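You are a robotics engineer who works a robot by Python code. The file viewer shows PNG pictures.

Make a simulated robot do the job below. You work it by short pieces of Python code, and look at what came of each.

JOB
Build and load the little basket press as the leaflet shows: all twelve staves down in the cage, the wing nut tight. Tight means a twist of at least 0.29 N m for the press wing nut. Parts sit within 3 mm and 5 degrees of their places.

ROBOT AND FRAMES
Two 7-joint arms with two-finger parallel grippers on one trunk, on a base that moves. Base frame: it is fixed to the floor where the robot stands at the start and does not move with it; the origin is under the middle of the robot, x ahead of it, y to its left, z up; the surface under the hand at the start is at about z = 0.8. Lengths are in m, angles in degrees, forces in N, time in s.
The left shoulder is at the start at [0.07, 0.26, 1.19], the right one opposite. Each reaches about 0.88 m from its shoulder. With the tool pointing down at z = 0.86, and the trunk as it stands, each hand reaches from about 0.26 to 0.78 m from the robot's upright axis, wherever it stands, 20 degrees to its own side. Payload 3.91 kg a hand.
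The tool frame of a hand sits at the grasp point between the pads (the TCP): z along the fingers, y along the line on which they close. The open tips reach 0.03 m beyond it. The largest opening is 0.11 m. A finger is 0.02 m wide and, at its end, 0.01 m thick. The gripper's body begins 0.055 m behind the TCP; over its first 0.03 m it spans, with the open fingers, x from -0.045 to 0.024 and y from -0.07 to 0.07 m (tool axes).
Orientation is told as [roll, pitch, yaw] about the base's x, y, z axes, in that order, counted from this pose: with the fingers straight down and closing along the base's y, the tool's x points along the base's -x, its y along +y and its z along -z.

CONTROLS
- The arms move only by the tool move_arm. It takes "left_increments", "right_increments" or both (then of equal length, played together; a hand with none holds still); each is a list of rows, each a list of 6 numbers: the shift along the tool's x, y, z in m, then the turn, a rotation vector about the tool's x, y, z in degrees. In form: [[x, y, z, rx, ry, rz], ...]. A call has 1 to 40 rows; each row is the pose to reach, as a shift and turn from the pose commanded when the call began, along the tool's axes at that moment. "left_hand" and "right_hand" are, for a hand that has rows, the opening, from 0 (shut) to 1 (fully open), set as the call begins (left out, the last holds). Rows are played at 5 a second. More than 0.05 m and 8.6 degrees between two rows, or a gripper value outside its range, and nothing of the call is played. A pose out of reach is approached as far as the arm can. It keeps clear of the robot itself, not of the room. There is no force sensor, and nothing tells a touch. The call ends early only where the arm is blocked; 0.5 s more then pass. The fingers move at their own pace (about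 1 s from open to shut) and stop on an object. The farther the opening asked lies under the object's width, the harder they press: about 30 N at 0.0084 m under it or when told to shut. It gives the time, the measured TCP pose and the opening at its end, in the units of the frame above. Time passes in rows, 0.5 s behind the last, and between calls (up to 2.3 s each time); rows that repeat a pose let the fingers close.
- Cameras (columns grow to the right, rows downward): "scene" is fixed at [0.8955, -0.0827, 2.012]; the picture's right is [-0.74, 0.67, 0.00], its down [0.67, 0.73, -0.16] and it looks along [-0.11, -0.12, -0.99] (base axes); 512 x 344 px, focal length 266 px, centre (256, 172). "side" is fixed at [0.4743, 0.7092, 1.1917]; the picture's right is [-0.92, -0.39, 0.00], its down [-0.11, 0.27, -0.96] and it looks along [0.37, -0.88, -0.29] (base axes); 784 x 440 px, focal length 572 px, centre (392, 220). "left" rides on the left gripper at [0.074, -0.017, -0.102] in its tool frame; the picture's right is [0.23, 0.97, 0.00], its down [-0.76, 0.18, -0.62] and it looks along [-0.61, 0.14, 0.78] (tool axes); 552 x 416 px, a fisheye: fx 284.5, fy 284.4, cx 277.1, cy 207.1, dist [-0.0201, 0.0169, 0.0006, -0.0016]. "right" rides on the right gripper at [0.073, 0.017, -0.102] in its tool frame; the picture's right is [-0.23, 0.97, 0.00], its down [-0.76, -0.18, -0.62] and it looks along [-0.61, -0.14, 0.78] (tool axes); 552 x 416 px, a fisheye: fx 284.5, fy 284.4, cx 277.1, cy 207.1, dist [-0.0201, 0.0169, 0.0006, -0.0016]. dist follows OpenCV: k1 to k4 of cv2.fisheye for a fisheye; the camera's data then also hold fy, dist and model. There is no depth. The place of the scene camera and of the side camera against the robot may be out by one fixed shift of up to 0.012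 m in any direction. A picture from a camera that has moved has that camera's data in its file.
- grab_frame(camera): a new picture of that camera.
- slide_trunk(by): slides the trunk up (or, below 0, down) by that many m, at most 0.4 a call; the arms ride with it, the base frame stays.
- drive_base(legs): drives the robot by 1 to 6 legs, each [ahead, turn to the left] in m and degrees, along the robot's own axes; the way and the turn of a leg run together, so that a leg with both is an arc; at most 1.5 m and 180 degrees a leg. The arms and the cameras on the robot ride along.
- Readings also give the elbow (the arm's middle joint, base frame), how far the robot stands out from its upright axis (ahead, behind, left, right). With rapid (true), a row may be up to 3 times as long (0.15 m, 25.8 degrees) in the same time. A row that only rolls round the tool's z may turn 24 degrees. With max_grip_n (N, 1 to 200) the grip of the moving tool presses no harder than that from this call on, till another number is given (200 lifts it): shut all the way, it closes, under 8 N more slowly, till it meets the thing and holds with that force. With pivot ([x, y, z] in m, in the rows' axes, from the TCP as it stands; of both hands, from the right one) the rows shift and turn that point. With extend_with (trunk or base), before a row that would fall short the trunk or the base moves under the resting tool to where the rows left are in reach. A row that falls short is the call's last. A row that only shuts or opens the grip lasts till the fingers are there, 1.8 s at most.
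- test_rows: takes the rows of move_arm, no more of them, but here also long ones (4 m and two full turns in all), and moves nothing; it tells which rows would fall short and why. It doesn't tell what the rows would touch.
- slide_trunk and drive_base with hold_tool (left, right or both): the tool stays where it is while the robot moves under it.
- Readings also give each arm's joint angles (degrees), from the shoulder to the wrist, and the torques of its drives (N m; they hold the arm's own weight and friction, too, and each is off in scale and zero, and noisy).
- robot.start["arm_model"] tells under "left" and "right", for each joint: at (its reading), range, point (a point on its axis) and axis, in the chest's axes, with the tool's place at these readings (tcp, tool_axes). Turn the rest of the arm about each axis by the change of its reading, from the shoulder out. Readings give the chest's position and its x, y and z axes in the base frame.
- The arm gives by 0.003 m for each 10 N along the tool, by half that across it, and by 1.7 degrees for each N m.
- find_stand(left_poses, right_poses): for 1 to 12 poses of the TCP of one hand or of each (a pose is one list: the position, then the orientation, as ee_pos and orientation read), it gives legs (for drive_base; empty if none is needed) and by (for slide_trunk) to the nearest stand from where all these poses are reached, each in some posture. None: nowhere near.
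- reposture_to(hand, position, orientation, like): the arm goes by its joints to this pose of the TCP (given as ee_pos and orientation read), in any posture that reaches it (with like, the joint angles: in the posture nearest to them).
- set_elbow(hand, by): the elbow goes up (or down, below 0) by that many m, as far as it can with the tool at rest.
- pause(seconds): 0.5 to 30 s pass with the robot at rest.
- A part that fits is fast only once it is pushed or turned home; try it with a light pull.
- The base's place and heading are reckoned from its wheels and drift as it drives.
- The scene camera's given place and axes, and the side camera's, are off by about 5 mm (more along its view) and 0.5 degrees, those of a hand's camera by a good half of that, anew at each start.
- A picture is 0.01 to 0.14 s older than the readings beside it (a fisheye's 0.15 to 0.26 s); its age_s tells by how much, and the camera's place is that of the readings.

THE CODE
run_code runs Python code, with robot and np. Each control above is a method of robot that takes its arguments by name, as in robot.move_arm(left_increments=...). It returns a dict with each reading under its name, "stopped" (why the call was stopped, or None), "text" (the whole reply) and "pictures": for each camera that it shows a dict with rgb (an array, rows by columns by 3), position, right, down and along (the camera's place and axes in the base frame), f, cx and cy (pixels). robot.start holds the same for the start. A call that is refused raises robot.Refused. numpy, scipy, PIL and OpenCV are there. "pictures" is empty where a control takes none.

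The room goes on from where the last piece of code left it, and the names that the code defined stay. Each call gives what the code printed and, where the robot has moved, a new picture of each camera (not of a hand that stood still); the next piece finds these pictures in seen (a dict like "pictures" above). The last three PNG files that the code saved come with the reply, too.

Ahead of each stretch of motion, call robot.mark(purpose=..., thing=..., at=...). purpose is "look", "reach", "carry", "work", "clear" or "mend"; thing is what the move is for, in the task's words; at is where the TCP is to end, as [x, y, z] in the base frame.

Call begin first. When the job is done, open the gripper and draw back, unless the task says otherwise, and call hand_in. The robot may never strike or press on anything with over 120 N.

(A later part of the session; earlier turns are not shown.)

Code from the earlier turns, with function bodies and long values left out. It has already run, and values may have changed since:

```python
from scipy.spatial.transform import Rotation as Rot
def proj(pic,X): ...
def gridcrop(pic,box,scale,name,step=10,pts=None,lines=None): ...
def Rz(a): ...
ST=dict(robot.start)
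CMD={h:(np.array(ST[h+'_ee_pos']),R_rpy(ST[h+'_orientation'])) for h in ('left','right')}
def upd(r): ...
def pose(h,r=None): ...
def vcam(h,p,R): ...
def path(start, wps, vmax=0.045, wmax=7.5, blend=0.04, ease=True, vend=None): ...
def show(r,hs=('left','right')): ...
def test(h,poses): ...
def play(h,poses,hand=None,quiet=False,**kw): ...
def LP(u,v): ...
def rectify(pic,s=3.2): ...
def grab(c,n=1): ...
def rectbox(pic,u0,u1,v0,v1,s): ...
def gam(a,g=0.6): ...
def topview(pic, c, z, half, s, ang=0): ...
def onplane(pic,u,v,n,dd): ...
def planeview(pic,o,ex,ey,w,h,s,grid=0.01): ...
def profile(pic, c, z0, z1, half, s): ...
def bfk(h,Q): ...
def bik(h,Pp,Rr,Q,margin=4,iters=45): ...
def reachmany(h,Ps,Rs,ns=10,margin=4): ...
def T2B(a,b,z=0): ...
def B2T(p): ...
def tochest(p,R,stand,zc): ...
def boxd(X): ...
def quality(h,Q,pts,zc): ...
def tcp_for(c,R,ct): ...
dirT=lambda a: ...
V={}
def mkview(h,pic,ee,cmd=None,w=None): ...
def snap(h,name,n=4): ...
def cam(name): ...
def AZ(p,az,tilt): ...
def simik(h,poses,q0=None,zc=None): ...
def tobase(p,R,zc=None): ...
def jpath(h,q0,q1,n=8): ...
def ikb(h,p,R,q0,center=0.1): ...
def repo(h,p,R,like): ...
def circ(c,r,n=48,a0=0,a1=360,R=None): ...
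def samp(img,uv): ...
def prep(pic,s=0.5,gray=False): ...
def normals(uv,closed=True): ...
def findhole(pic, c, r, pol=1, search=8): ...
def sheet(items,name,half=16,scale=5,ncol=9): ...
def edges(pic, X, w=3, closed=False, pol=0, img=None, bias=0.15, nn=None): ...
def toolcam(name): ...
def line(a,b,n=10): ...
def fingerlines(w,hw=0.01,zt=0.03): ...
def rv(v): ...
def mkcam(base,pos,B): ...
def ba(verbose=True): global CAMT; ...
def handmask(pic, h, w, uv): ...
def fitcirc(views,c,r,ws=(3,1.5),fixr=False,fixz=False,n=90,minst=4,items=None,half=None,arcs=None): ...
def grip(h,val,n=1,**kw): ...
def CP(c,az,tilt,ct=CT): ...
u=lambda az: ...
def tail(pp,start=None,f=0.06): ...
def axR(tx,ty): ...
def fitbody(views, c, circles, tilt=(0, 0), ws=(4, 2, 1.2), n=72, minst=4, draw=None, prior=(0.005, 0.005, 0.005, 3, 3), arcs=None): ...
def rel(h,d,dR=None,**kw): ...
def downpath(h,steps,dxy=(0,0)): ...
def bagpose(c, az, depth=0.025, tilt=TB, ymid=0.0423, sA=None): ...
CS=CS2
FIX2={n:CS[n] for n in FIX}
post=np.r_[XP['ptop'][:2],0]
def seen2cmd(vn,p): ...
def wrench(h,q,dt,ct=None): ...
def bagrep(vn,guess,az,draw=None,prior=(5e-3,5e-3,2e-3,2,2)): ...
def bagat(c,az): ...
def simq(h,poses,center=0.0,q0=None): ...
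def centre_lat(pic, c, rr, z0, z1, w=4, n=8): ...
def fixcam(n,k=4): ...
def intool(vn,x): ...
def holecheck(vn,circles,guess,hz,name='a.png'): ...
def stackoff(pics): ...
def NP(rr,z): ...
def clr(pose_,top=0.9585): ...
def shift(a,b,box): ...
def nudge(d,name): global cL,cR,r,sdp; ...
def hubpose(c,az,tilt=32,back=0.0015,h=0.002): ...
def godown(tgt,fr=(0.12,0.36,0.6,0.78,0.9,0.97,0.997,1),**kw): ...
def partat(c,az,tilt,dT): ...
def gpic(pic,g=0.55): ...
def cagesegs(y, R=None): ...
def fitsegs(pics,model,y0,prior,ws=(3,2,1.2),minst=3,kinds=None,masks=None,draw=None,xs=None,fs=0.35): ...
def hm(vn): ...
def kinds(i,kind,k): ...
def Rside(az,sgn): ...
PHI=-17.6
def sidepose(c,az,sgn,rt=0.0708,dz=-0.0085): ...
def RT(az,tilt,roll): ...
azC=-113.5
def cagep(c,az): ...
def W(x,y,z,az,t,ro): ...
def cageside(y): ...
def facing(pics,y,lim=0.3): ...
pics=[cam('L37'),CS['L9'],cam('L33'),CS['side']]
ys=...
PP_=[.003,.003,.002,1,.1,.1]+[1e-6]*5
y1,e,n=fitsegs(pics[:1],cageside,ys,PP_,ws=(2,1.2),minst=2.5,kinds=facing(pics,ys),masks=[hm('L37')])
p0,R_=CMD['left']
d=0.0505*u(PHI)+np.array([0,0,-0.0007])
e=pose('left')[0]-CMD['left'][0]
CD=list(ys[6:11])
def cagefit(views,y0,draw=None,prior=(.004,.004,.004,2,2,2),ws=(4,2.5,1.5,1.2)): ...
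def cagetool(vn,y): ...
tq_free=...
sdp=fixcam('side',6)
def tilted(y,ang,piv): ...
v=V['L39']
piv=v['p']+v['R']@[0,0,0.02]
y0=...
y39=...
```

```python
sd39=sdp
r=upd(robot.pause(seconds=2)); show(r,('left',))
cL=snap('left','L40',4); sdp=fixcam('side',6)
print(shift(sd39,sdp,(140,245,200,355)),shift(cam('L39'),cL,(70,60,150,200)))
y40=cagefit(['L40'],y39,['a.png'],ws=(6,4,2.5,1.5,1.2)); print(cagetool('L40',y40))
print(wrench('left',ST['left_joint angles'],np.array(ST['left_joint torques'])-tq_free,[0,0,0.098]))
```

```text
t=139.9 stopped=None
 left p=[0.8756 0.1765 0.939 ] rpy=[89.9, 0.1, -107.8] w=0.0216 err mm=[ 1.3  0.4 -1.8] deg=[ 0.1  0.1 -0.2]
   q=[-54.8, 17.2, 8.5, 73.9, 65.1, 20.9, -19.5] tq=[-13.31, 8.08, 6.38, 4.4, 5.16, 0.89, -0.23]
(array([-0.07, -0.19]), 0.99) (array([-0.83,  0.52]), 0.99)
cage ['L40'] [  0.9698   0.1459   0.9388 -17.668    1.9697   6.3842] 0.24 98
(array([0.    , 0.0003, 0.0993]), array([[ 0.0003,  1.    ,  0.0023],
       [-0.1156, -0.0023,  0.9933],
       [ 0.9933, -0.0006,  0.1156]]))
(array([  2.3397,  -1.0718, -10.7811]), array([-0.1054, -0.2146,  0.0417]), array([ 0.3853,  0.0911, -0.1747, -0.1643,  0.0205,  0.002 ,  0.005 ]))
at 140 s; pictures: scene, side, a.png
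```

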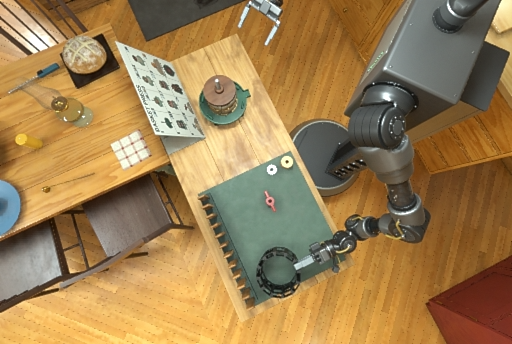

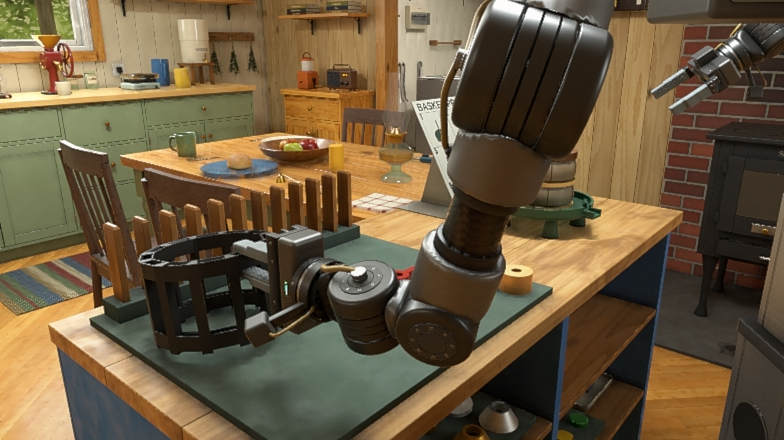

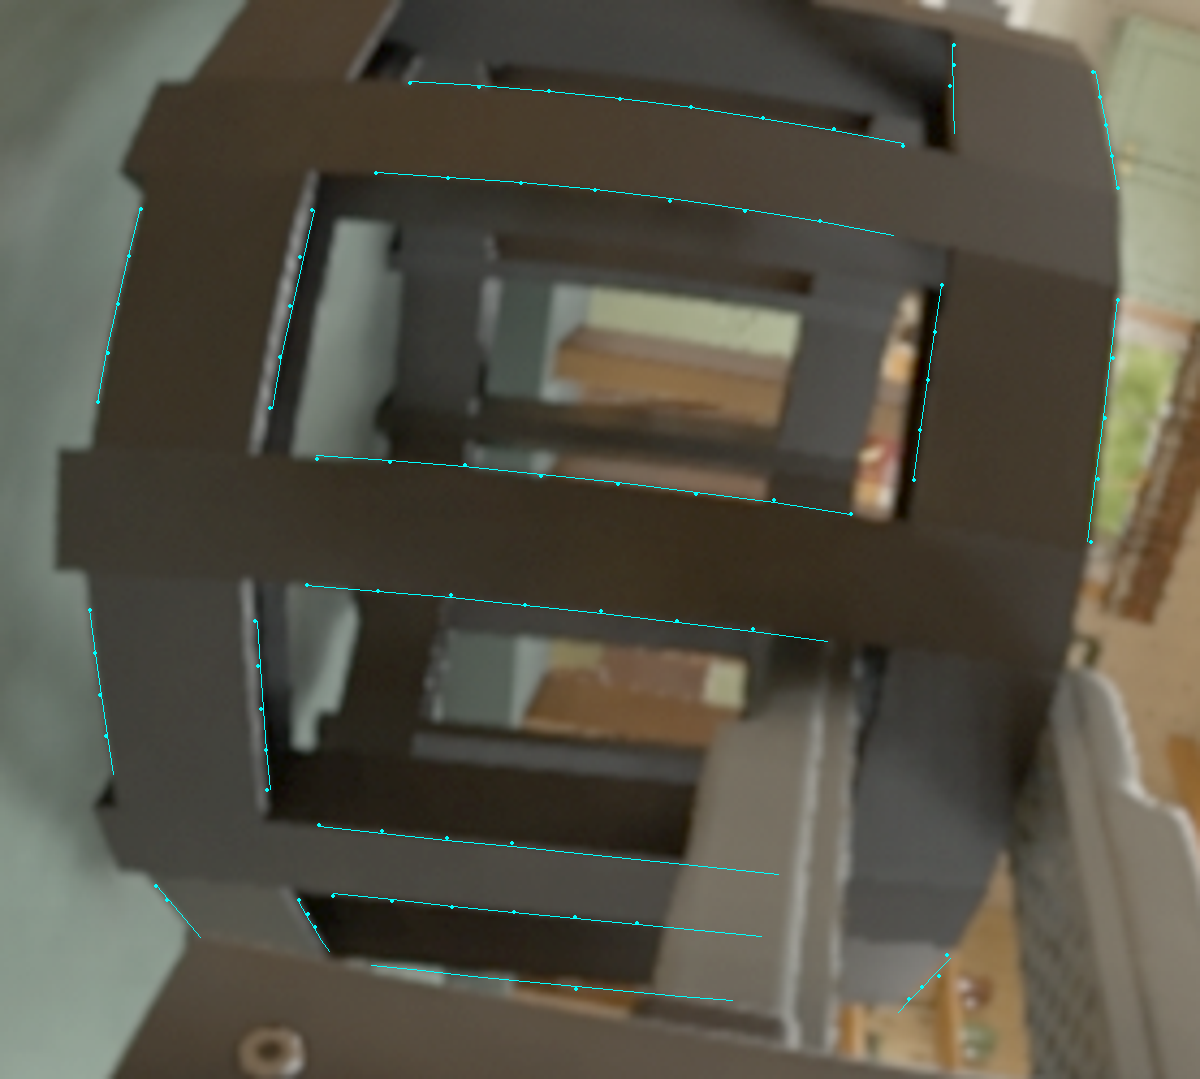

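```python
import inspect
from PIL import Image
ps={c:grab(c,2) for c in ['scene','side','left','right']}
Image.fromarray(ps['side']['rgb']).resize((1568,880),Image.LANCZOS).save('a.png')
Image.fromarray(ps['scene']['rgb']).resize((1536,1032),Image.LANCZOS).save('b.png')
Image.fromarray(np.hstack([ps['left']['rgb'],ps['right']['rgb']])).resize((1656,624),Image.LANCZOS).save('c.png')
print(ST)
print(robot.start['arm_model']['left'])
```

```text
t torques': [-13.31, 8.08, 6.38, 4.4, 5.16, 0.89, -0.23], 'left_elbow': [0.5429, 0.2643, 1.1702], 'right_ee_pos': [0.3943, -0.5923, 1.0954], 'right_orientation': [-15.8, -49.7, 28.5], 'right_width': 0.1098, 'right_joint angles': [62.1, 32.8, -71.6, 96.7, -46.8, -1.1, 48.6], 'right_joint torques': [22.06, 1.5, 8.06, 2.81, 1.64, 0.44, 0.03], 'right_elbow': [-0.0377, -0.5528, 1.254], 'trunk travel left (down, up)': [-0.911, 0.029], 'robot x, y, heading': [0.2585, -0.0511, -70.2], 'stands out': [0.623, 0.284, 0.691, 0.516], 'chest position': [0.2582, -0.0547, 1.4002], 'chest axes': [[0.3322, -0.9432, -0.0001], [0.9432, 0.3322, -0.0013], [0.0013, 0.0003, 1.0]], 'pictures': {'scene': {'position': array([ 0.8955, -0.0827,  2.012 ]), 'right': array([-0.7382,  0.6745,  0.    ]), 'down': array([ 0.6655,  0.7283, -0.1635]), 'along': array([-0.1103, -0.1207, -0.9865]), 'f': 266.4, 'cx': 256.0, 'cy': 172.0, 'age_s': 0.129, 'rgb': array([[[244, 207, 151],
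        [241, 200, 145],
        [229, 186, 130],
        ...,
        [177, 190, 189],
        [171, 186, 186],
        [163, 178, 179]],

       [[132, 100,  59],
        [210, 174, 129],
        [221, 181, 132],
        ...,
        [150, 162, 162],
        [171, 185, 185],
        [166, 180, 181]],

       [[ 73,  46,  17],
        [118,  88,  55],
        [176, 141, 103],
        ...,
        [132, 143, 142],
        [175, 188, 188],
        [172, 186, 187]],

       ...,

       [[236, 183,  92],
        [237, 184,  93],
        [241, 187,  96],
        ...,
        [145,  62,  44],
        [143,  60,  43],
        [144,  61,  46]],

       [[234, 180,  89],
        [236, 181,  90],
        [239, 184,  93],
        ...,
        [143,  60,  41],
        [143,  60,  42],
        [143,  59,  43]],

       [[236, 182,  90],
        [234, 179,  88],
        [238, 182,  91],
        ...,
        [144,  61,  42],
        [145,  61,  43],
        [142,  59,  42]]], shape=(344, 512, 3), dtype=uint8)}, 'right': {'position': array([ 0.3797, -0.3578,  1.2633]), 'right': array([ 0.2282,  0.9736, -0.0001]), 'down': array([ 0.7614, -0.1785,  0.6232]), 'along': array([ 0.6067, -0.1424, -0.782 ]), 'f': 284.5, 'cx': 277.1, 'cy': 207.1, 'fy': 284.4, 'dist': array([-0.0201,  0.0169,  0.0006, -0.0016]), 'model': 'fisheye', 'age_s': 0.209, 'rgb': array([[[0, 1, 1],
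        [0, 2, 1],
        [0, 1, 0],
        ...,
        [0, 0, 1],
        [0, 0, 0],
        [0, 0, 0]],

       [[0, 0, 0],
        [1, 2, 2],
        [0, 0, 0],
        ...,
        [0, 0, 0],
        [0, 0, 1],
        [1, 1, 0]],

       [[0, 0, 0],
        [0, 0, 0],
        [1, 1, 0],
        ...,
        [0, 0, 1],
        [0, 0, 0],
        [1, 1, 1]],

       ...,

       [[0, 0, 1],
        [1, 1, 1],
        [0, 0, 0],
        ...,
        [0, 0, 1],
        [0, 0, 0],
        [0, 0, 0]],

       [[1, 2, 2],
        [1, 1, 1],
        [0, 0, 0],
        ...,
        [0, 0, 0],
        [1, 1, 1],
        [0, 0, 0]],

       [[1, 2, 0],
        [1, 2, 2],
        [1, 0, 1],
        ...,
        [0, 1, 1],
        [0, 0, 0],
        [1, 0, 1]]], shape=(416, 552, 3), dtype=uint8)}, 'left': {'position': array([0.5171, 0.0349, 1.2564]), 'right': array([-0.2265,  0.974 , -0.0008]), 'down': array([0.7625, 0.1779, 0.6221]), 'along': array([ 0.6061,  0.1403, -0.7829]), 'f': 284.5, 'cx': 277.1, 'cy': 207.1, 'fy': 284.4, 'dist': array([-0.0201,  0.0169,  0.0006, -0.0016]), 'model': 'fisheye', 'age_s': 0.161, 'rgb': array([[[1, 0, 0],
        [0, 0, 0],
        [0, 1, 1],
        ...,
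        [0, 1, 1],
        [0, 0, 0],
        [0, 1, 0]],

       [[0, 0, 0],
        [0, 0, 0],
        [0, 2, 1],
        ...,
        [0, 1, 1],
        [0, 1, 1],
        [0, 0, 0]],

       [[0, 0, 0],
        [0, 0, 0],
        [0, 0, 0],
        ...,
        [0, 1, 1],
        [0, 0, 0],
        [0, 0, 0]],

       ...,

       [[1, 1, 0],
        [0, 0, 0],
        [1, 0, 1],
        ...,
        [0, 0, 0],
        [0, 0, 0],
        [0, 0, 0]],

       [[2, 1, 1],
        [1, 0, 1],
        [1, 1, 2],
        ...,
        [0, 0, 0],
        [0, 0, 0],
        [0, 0, 0]],

       [[1, 1, 1],
        [0, 0, 0],
        [1, 0, 0],
        ...,
        [0, 0, 0],
        [0, 1, 0],
        [0, 0, 1]]], shape=(416, 552, 3), dtype=uint8)}, 'side': {'position': array([0.4743, 0.7092, 1.1917]), 'right': array([-0.921 , -0.3896,  0.    ]), 'down': array([-0.1137,  0.2687, -0.9565]), 'along': array([ 0.3727, -0.8809, -0.2917]), 'f': 572.3, 'cx': 392.0, 'cy': 220.0, 'age_s': 0.103, 'rgb': array([[[101, 114,  48],
        [ 99, 111,  45],
        [ 95, 106,  42],
        ...,
        [ 44,  36,  30],
        [ 41,  35,  28],
        [ 39,  33,  26]],

       [[104, 116,  49],
        [104, 115,  48],
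        [100, 110,  45],
        ...,
        [ 43,  34,  28],
        [ 42,  34,  28],
        [ 40,  32,  26]],

       [[116, 124,  59],
        [112, 120,  54],
        [116, 123,  58],
        ...,
        [ 43,  33,  28],
        [ 42,  33,  27],
        [ 41,  31,  25]],

       ...,

       [[242, 198, 120],
        [240, 194, 117],
        [226, 176, 101],
        ...,
        [150, 102,  46],
        [150, 102,  45],
        [149, 101,  44]],

       [[243, 198, 120],
        [225, 176, 100],
        [226, 174,  98],
        ...,
        [149, 101,  45],
        [150, 101,  45],
        [150, 101,  45]],

       [[244, 199, 121],
        [225, 174,  98],
        [226, 172,  96],
        ...,
        [147,  99,  43],
        [149, 100,  44],
        [149, 100,  44]]], shape=(440, 784, 3), dtype=uint8)}}, 'arm_model': {'left': {'at': [125.27, -6.01, -119.23, 57.8, -83.65, 46.59, 147.03], 'range': [[-66.0, 170.0], [-23.0, 147.0], [-147.0, 147.0], [2.0, 144.0], [-84.0, 84.0], [-115.0, 115.0], [-172.0, 172.0]], 'point': [[0.0698, 0.188, 0.0001], [0.0698, 0.2604, 0.0], [0.162, 0.2485, 0.0653], [0.3834, 0.1939, 0.2034], [0.5424, 0.0221, 0.2084], [0.5897, 0.0527, 0.1551], [0.5897, 0.0527, 0.1001]], 'axis': [[0.0, -1.0, 0.0002], [-0.5776, 0.0001, 0.8163], [-0.8118, 0.1046, -0.5745], [0.5458, 0.4855, -0.6829], [-0.5764, -0.3741, -0.7265], [-0.544, 0.8391, -0.0004], [-0.0003, 0.0003, 1.0]], 'slides': [False, False, False, False, False, False, False], 'tcp': [0.5898, 0.0527, -0.0349], 'tool_axes': [[-1.0, 0.0001, -0.0003], [0.0001, 1.0, -0.0003], [0.0003, -0.0003, -1.0]]}, 'right': {'at': [-24.17, 142.55, 31.79, 111.43, -65.26, 40.81, 146.94], 'range': [[-66.0, 170.0], [-23.0, 147.0], [-147.0, 147.0], [2.0, 144.0], [-84.0, 84.0], [-115.0, 115.0], [-172.0, 172.0]], 'point':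 [[0.0698, -0.1876, 0.0001], [0.0698, -0.2599, 0.0001], [0.1067, -0.329, 0.0824], [0.2209, -0.477, 0.2725], [0.4088, -0.3479, 0.2194], [0.4513, -0.3756, 0.1607], [0.4513, -0.3756, 0.1057]], 'axis': [[0.0, -1.0, 0.0002], [-0.9124, 0.0001, 0.4093], [0.3249, -0.6079, 0.7245], [-0.2691, 0.6749, 0.687], [0.6337, -0.4131, 0.654], [0.546, 0.8378, 0.0001], [0.0005, -0.0002, -1.0]], 'slides': [False, False, False, False, False, False, False], 'tcp': [0.4514, -0.3757, -0.0293], 'tool_axes': [[-1.0, 0.0006, -0.0005], [0.0006, 1.0, -0.0002], [0.0005, -0.0002, -1.0]]}}, "right joints allow a turn about the tool's z of": [90.0, -250.0], "left joints allow a turn about the tool's z of": [160.0, -270.0]}
{'at': [125.27, -6.01, -119.23, 57.8, -83.65, 46.59, 147.03], 'range': [[-66.0, 170.0], [-23.0, 147.0], [-147.0, 147.0], [2.0, 144.0], [-84.0, 84.0], [-115.0, 115.0], [-172.0, 172.0]], 'point': [[0.0698, 0.188, 0.0001], [0.0698, 0.2604, 0.0], [0.162, 0.2485, 0.0653], [0.3834, 0.1939, 0.2034], [0.5424, 0.0221, 0.2084], [0.5897, 0.0527, 0.1551], [0.5897, 0.0527, 0.1001]], 'axis': [[0.0, -1.0, 0.0002], [-0.5776, 0.0001, 0.8163], [-0.8118, 0.1046, -0.5745], [0.5458, 0.4855, -0.6829], [-0.5764, -0.3741, -0.7265], [-0.544, 0.8391, -0.0004], [-0.0003, 0.0003, 1.0]], 'slides': [False, False, False, False, False, False, False], 'tcp': [0.5898, 0.0527, -0.0349], 'tool_axes': [[-1.0, 0.0001, -0.0003], [0.0001, 1.0, -0.0003], [0.0003, -0.0003, -1.0]]}
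at 140 s; pictures: a.png, b.png, c.png
```

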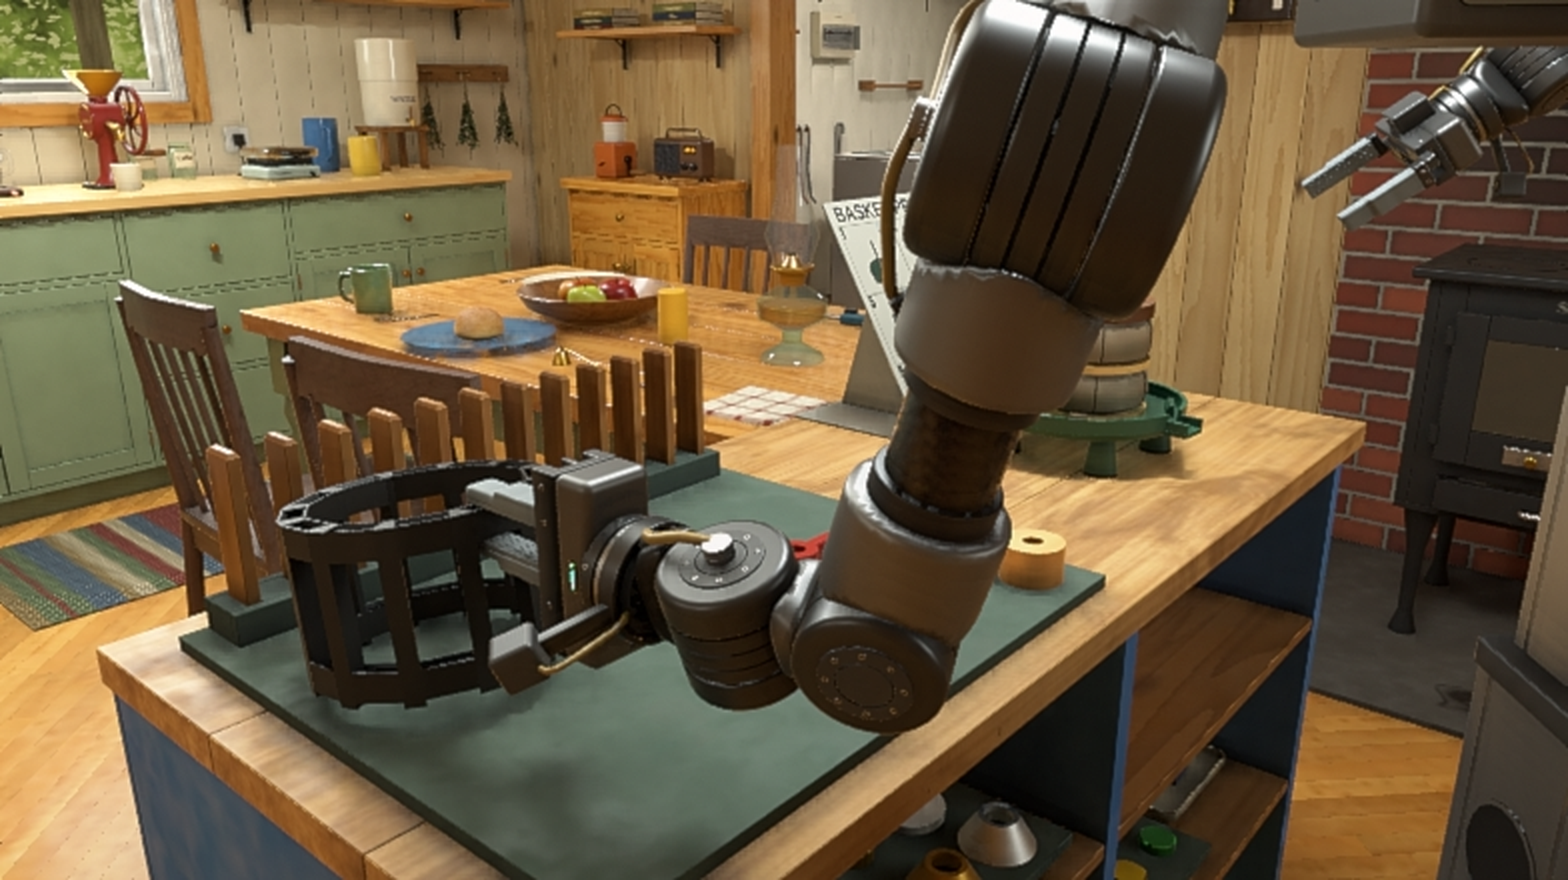

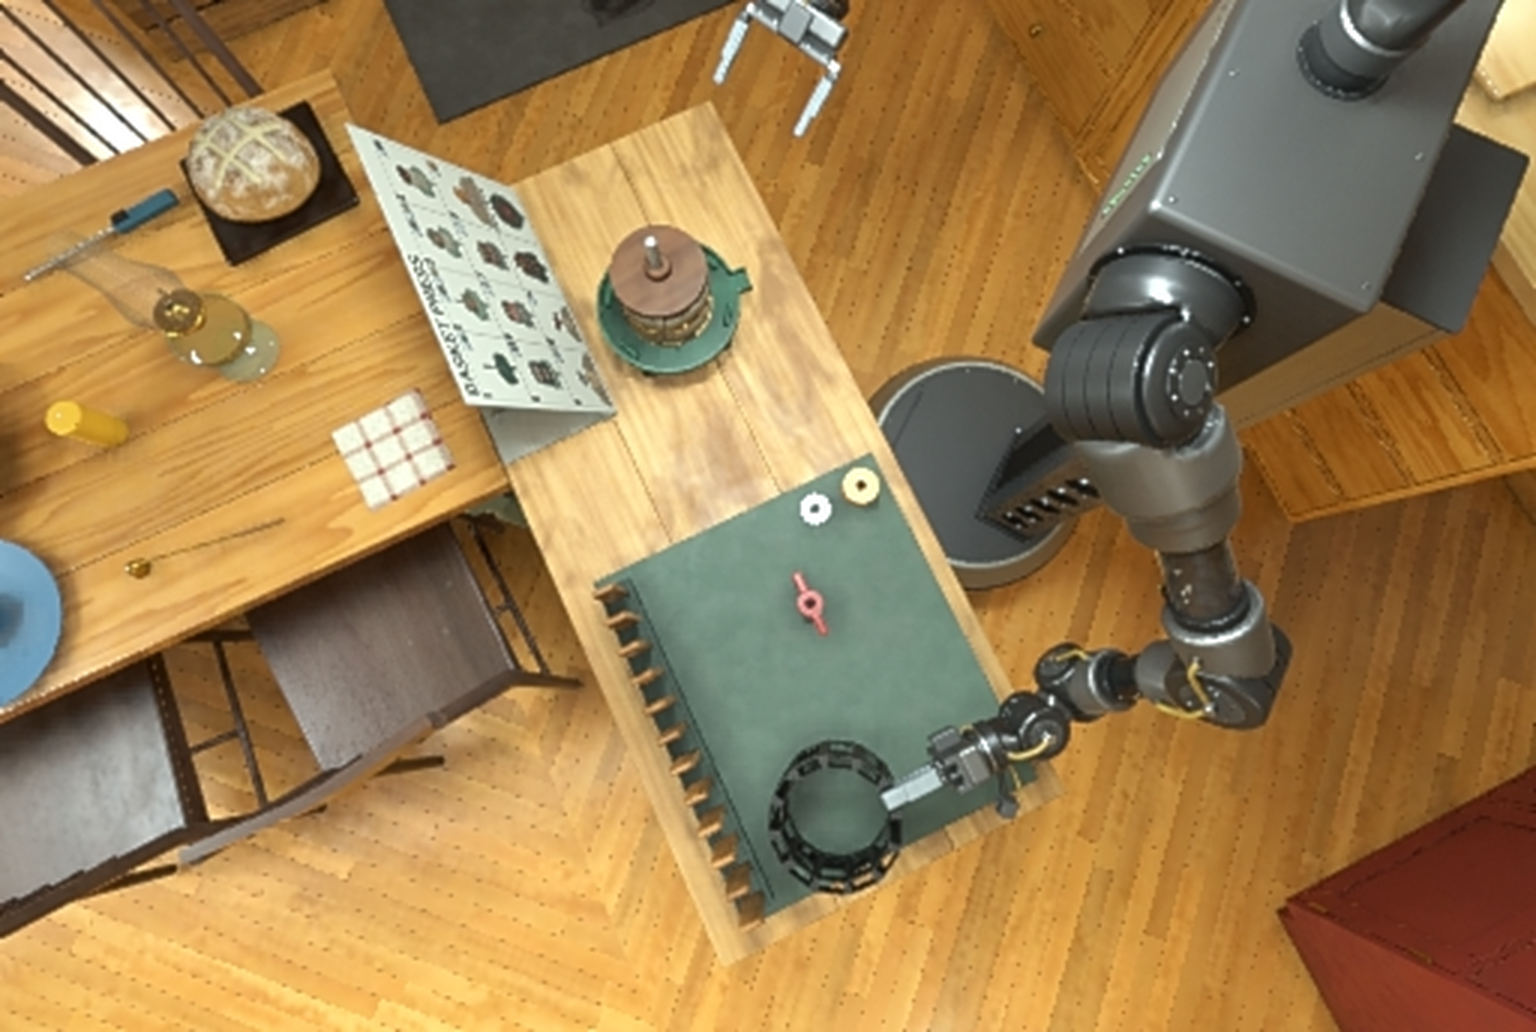

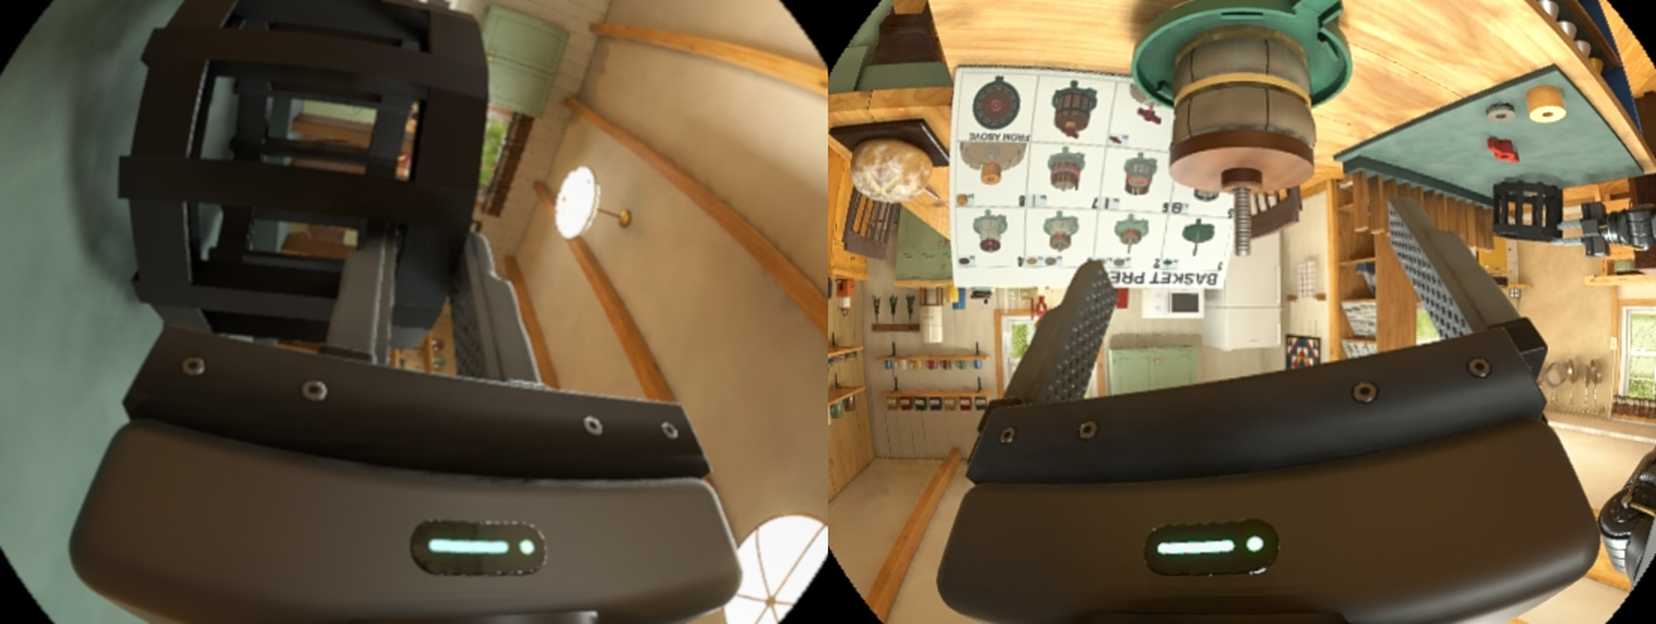

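```python
p,R=pose('left'); print(p-CMD['left'][0],Rot.from_matrix(R@CMD['left'][1].T).as_rotvec(degrees=True),ST['left_width'],ST['left_joint angles'],ST['left_joint torques'])
def cage_in_cmd(y,cmd=None):
    p,R=cmd or CMD['left']; Rg=axR(y[4],y[5])@Rz(y[3]); return R.T@(np.array(y[:3])-p),R.T@Rg
def cageP(c,az,G=None,tilt=(0,0)):
    ct,Rt=G or GC; R=axR(*tilt)@Rz(az)@Rt.T; return (np.array(c,float)-R@ct,R)
GC=cage_in_cmd(y40); print(GC)
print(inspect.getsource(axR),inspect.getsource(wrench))
print(wrench('left',ST['left_joint angles'],np.array(ST['left_joint torques'])-np.array(tq_free),ct=(0,-0.057,0.093)))
w1=cageP([0.962,0.125,0.985],-20)
W=[w1,cageP([0.92,-0.05,1.03],-45),cageP([0.80,-0.30,1.11],-85),cageP([0.70,-0.42,1.18],-108),cageP(np.r_[post[:2],1.18],azC),cageP(np.r_[post[:2],1.10],azC),cageP(np.r_[post[:2],0.964],azC)]
pp=path(CMD['left'],W,vmax=0.04,wmax=7); print(len(pp)); print(test('left',pp))
print(np.round(simq('left',pp),0))
```

```text
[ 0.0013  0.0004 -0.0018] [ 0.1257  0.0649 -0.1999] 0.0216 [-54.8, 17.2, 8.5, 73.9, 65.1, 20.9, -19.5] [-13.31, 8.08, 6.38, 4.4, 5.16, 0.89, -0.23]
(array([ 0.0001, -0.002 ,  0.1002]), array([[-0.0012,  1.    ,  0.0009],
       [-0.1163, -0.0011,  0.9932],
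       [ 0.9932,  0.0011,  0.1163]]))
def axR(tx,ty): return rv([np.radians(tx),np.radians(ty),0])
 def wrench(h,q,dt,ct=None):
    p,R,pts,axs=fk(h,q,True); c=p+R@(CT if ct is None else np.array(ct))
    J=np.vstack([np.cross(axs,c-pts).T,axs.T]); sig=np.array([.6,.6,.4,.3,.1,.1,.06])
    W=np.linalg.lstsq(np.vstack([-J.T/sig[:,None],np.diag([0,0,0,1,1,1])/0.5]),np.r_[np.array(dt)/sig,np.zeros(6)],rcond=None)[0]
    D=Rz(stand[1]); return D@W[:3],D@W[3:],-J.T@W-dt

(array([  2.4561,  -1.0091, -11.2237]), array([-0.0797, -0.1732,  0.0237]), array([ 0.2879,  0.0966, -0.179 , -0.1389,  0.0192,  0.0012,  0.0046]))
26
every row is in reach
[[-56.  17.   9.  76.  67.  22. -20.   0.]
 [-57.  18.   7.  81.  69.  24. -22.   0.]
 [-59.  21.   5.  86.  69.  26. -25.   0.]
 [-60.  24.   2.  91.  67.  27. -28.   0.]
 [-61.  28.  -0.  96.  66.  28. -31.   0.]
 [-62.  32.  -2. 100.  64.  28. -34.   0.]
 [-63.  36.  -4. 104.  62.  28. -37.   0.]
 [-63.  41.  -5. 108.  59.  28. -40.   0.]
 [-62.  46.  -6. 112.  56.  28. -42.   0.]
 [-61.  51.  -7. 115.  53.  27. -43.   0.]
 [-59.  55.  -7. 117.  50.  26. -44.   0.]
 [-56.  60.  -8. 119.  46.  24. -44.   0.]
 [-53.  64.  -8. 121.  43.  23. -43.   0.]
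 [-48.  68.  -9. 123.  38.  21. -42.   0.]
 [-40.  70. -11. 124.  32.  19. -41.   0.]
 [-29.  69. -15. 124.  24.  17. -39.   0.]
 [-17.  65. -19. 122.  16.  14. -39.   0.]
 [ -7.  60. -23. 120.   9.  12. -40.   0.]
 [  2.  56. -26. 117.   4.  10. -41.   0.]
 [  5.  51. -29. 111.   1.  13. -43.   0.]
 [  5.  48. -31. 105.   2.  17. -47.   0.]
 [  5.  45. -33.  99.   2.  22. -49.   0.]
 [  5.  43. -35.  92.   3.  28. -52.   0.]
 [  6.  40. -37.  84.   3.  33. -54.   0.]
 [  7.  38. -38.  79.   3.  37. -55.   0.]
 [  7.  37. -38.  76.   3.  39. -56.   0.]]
at 140 s; pictures: scene, side
```

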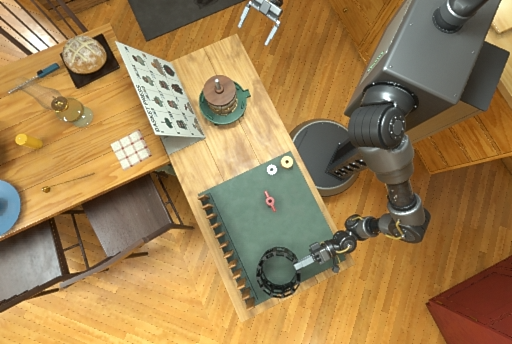

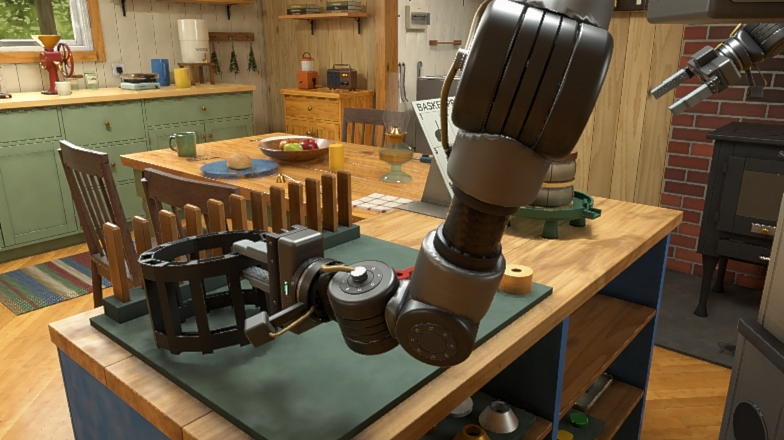

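```python
w1=cageP([0.957,0.115,0.978],-21)
robot.mark(purpose='carry',thing='cage',at=[float(x) for x in w1[0]])
pp=tail(path(CMD['left'],[w1],vmax=0.016,wmax=2.2)); print(len(pp))
play('left',pp)
snap('left','L41'); fixcam('side')
Rg=CMD['left'][1]@GC[1]; c=CMD['left'][0]+CMD['left'][1]@GC[0]
y41=cagefit(['L41'],np.r_[c,-21,0,0],draw='a.png'); print(cagetool('L41',y41)); print(cage_in_cmd(y41))
```

```text
7
t=142.4 stopped=None
 left p=[0.8636 0.1495 0.9672] rpy=[96.6, 0.2, -110.8] w=0.0253 err mm=[-0.2 -1.1 -1.1] deg=[0.2 0.  0.1]
   q=[-55.3, 15.4, 9.8, 79.7, 67.5, 26.0, -23.1] tq=[-13.08, 6.87, 5.73, 5.02, 4.7, 1.01, -0.18]
Traceback (most recent call last):
  File "code86", line 7, in <module>
    y41=cagefit(['L41'],np.r_[c,-21,0,0],draw='a.png'); print(cagetool('L41',y41)); print(cage_in_cmd(y41))
  File "code80", line 8, in cagefit
    y,e,n=fitsegs(pics,cageside,y0,list(prior)+[1e-6]*5,ws=ws,minst=2.5,kinds=facing(pics,y0),masks=[hm(v) if v in V else None for v in views],draw=draw); print('cage',views,y[:6],round(e,2),n); return y[:6]
          ~~~~~~~^^^^^^^^^^^^^^^^^^^^^^^^^^^^^^^^^^^^^^^^^^^^^^^^^^^^^^^^^^^^^^^^^^^^^^^^^^^^^^^^^^^^^^^^^^^^^^^^^^^^^^^^^^^^^^^^^^^^^^^^^^^^^^^^^^^^^^^^
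  File "code74", line 31, in fitsegs
    gridcrop(gpic(pic,0.6),(lo[0],lo[1],hi[0],hi[1]),min(9,1200/max(hi-lo)),nm,0,pts=q,lines=[proj(pic,S[e[1]][2]) for e in E if e[0]==i])
    ~~~~~~~~^^^^^^^^^^^^^^^^^^^^^^^^^^^^^^^^^^^^^^^^^^^^^^^^^^^^^^^^^^^^^^^^^^^^^^^^^^^^^^^^^^^^^^^^^^^^^^^^^^^^^^^^^^^^^^^^^^^^^^^^^^^^^^
  File "code2", line 59, in gridcrop
    im.save(name)
    ~~~~~~~^^^^^^
ValueError: unknown file extension:
at 142 s; pictures: scene, left, side
```

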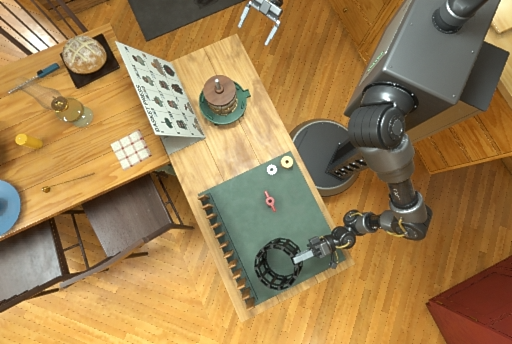

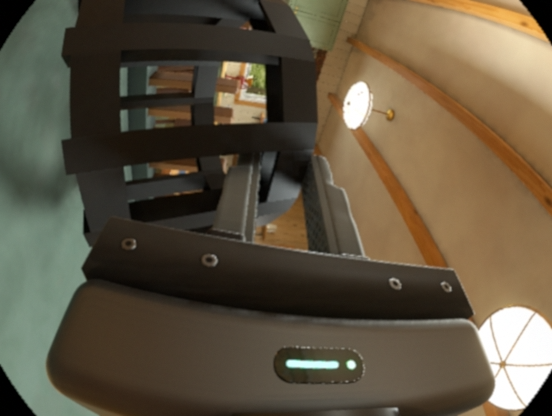

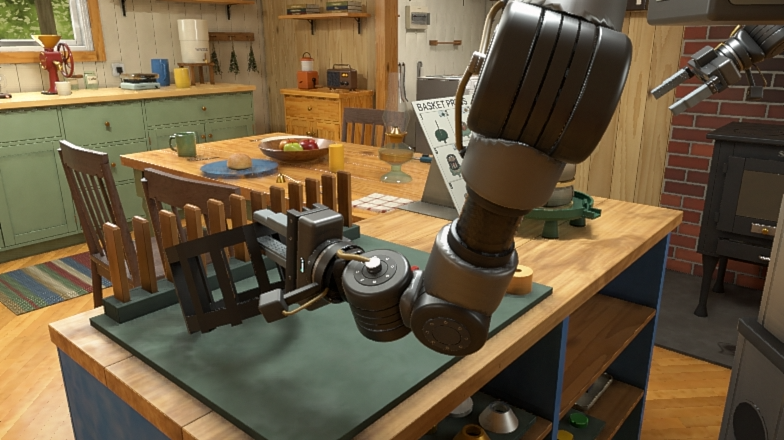

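```python
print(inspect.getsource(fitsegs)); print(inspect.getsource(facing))
def drawcage(pic,y,name,box=None,sc=2.5):
    S=cageside(np.r_[y[:6],CD]); L=[proj(pic,s[2]) for s in S]
    if box is None:
        a=np.vstack(L); lo=a.min(0)-20; hi=a.max(0)+20; box=(lo[0],lo[1],hi[0],hi[1]); sc=min(8,1100/max(hi-lo))
    gridcrop(gpic(pic,0.6),box,sc,name,0,lines=L)
def cageguess(ang,cmd=None,piv=(0,0.0,0.021)):
    p,R=cmd or pose('left'); Rr=rv(np.radians(ang)*np.array([1,0,0])); ct=np.array(piv)+Rr@(np.array([0,0.010,0.0993])-piv)
    Rg=R@Rr@np.array([[0,1,0],[0,0,1],[1,0,0]],float); n=Rg[:,2]; ax=np.cross([0,0,1],n); w=ax/np.linalg.norm(ax)*np.arcsin(np.linalg.norm(ax))
    Rz_=rv(w).T@Rg; return np.r_[p+R@ct,np.degrees(np.arctan2(Rz_[1,0],Rz_[0,0])),np.degrees(w[:2])]
g=cageguess(28); print(g)
drawcage(cam('L41'),g,'a.png'); drawcage(FIX2['side'],g,'b.png')
print(wrench('left',ST['left_joint angles'],np.array(ST['left_joint torques'])-np.array(tq_free),ct=(0,-0.057,0.093)))
```

```text
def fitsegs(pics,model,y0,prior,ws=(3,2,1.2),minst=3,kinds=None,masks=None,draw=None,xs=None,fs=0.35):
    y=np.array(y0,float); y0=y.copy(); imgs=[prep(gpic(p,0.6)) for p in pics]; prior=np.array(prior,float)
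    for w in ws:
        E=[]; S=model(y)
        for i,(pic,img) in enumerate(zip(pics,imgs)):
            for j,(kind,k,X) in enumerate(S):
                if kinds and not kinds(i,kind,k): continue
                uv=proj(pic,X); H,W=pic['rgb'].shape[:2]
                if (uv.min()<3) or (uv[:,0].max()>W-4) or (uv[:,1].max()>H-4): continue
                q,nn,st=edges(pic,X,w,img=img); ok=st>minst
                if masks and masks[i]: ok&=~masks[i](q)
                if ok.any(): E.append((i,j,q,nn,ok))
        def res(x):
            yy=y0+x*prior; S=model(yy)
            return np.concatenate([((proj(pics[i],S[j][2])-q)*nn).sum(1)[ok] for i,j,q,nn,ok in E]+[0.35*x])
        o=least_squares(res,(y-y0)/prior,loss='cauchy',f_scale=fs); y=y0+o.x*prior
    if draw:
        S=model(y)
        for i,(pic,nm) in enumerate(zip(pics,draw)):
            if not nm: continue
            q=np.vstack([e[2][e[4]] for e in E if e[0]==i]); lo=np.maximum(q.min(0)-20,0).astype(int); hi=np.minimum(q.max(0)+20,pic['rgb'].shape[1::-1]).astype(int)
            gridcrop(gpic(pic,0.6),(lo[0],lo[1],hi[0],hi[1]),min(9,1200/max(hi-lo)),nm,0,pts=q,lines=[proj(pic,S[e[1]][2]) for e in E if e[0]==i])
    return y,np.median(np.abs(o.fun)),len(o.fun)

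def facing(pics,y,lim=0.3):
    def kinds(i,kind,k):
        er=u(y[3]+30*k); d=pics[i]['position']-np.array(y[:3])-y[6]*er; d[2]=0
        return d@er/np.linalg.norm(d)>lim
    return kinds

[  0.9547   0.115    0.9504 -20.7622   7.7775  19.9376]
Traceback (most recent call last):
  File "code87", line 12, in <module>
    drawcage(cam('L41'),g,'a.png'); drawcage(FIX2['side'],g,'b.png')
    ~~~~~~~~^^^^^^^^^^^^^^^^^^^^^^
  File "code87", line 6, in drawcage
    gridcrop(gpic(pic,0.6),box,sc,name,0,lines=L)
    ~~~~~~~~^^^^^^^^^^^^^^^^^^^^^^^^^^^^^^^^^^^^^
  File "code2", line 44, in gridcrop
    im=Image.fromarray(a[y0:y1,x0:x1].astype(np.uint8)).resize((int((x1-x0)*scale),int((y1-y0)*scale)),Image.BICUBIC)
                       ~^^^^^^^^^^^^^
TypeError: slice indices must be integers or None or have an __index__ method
at 142 s; pictures: none, as the robot has not moved
```

```python
def drawcage(pic,y,name):
    S=cageside(np.r_[y[:6],CD]); L=[proj(pic,s[2]) for s in S]
    a=np.vstack(L); lo=np.maximum(a.min(0)-20,0).astype(int); hi=np.minimum(a.max(0)+20,pic['rgb'].shape[1::-1]).astype(int)
    gridcrop(gpic(pic,0.6),(lo[0],lo[1],hi[0],hi[1]),min(8,1100/max(hi-lo)),name,0,lines=L)
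for a in (22,25,28,31,34):
    y=cagefit(['L41'],cageguess(a))
y41=cagefit(['L41'],cageguess(28),draw=['c.png'])
drawcage(FIX2['side'],y41,'b.png')
print(cagetool('L41',y41))
print(wrench('left',ST['left_joint angles'],np.array(ST['left_joint torques'])-np.array(tq_free),ct=(0,-0.057,0.093)))
```

```text
cage ['L41'] [  0.9573   0.1155   0.958  -20.2292   3.9482  15.9486] 0.2 55
cage ['L41'] [  0.9583   0.1175   0.954  -18.4545   5.3016  18.1541] 0.25 62
cage ['L41'] [  0.956    0.1155   0.9526 -20.2337   6.4369  18.9818] 0.2 61
cage ['L41'] [  0.956    0.1156   0.9527 -20.1993   6.3655  18.911 ] 0.29 62
cage ['L41'] [  0.9543   0.1171   0.9471 -18.7771   9.0968  21.7208] 0.18 49
cage ['L41'] [  0.956    0.1155   0.9526 -20.2337   6.4369  18.9818] 0.2 61
(array([ 0.0009, -0.0265,  0.0962]), array([[ 0.0069,  0.9999,  0.015 ],
       [-0.4488, -0.0103,  0.8936],
       [ 0.8936, -0.0129,  0.4487]]))
(array([  3.996 ,  -0.5128, -10.4717]), array([-0.1066, -0.2737, -0.2503]), array([ 0.381 ,  0.357 , -0.2905, -0.3038,  0.0333,  0.0123,  0.0115]))
at 142 s; pictures: c.png, b.png
```

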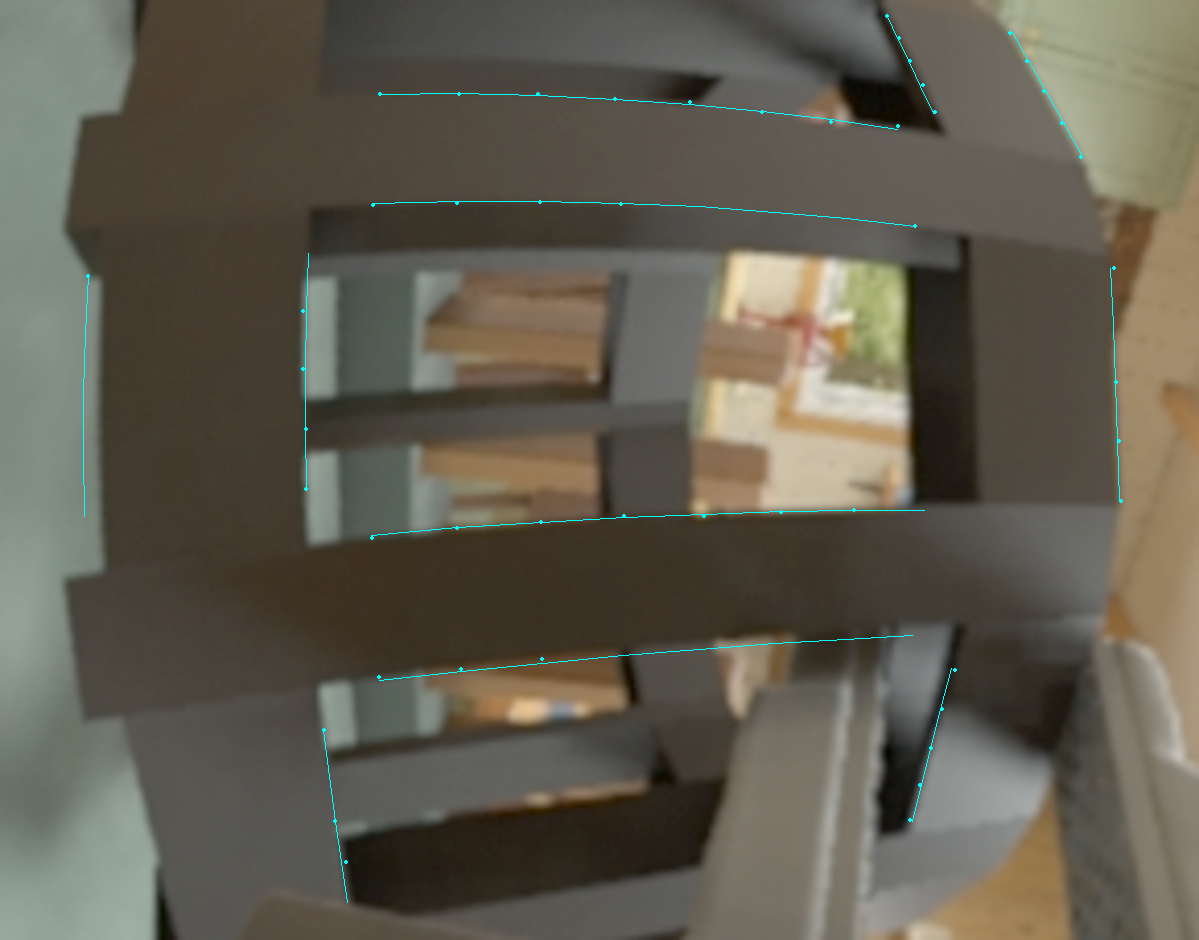

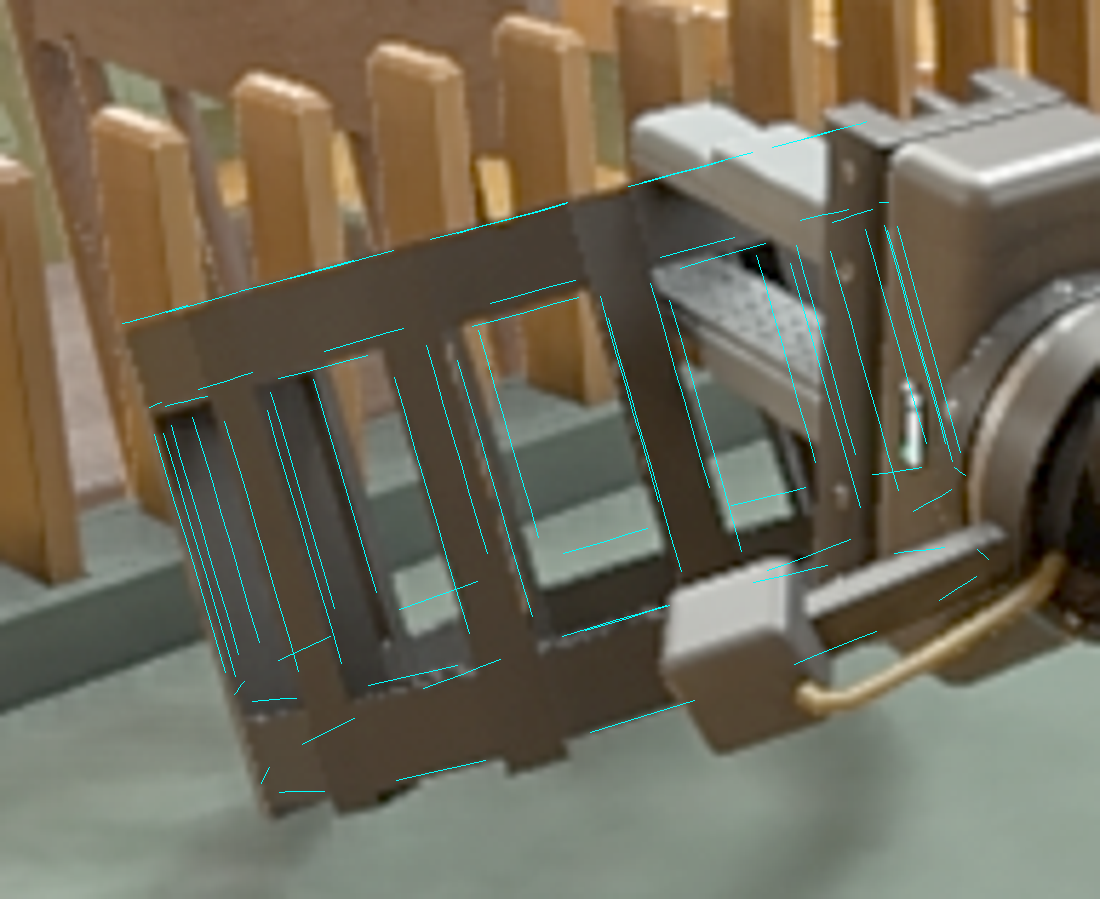

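```python
def fingerview(vn,sgn,x=0.01,s=10):
    v=V[vn]; c=vcam(v['h'],np.zeros(3),np.eye(3)); c['rgb']=gpic({'rgb':v['rgb']},0.7)['rgb']; w=v['w'] if 'w' in v else v['width']
    return planeview(c,[x,sgn*(w/2-0.005),0.04],[0,sgn,0],[0,0,-1],0.03,0.09,s,grid=0.005)
print(V['L41'].keys())
snap('right','R41')
ims=[fingerview('R41',1),fingerview('R41',-1),fingerview('L41',1),fingerview('L41',-1),fingerview('L36',-1)]
Image.fromarray(np.hstack(ims)).save('a.png')
Image.fromarray(np.vstack([np.hstack([V[n]['rgb'] for n in ['L33','L34','L35']]),np.hstack([V[n]['rgb'] for n in ['L36','L37','L38']])])).save('b.png')
gridcrop(grab('side',6),(630,20,784,130),8,'c.png',0)
```

```text
dict_keys(['h', 'rgb', 'p', 'R', 'ee', 'raw', 'cmd', 'w'])
at 142 s; pictures: a.png, b.png, c.png
```

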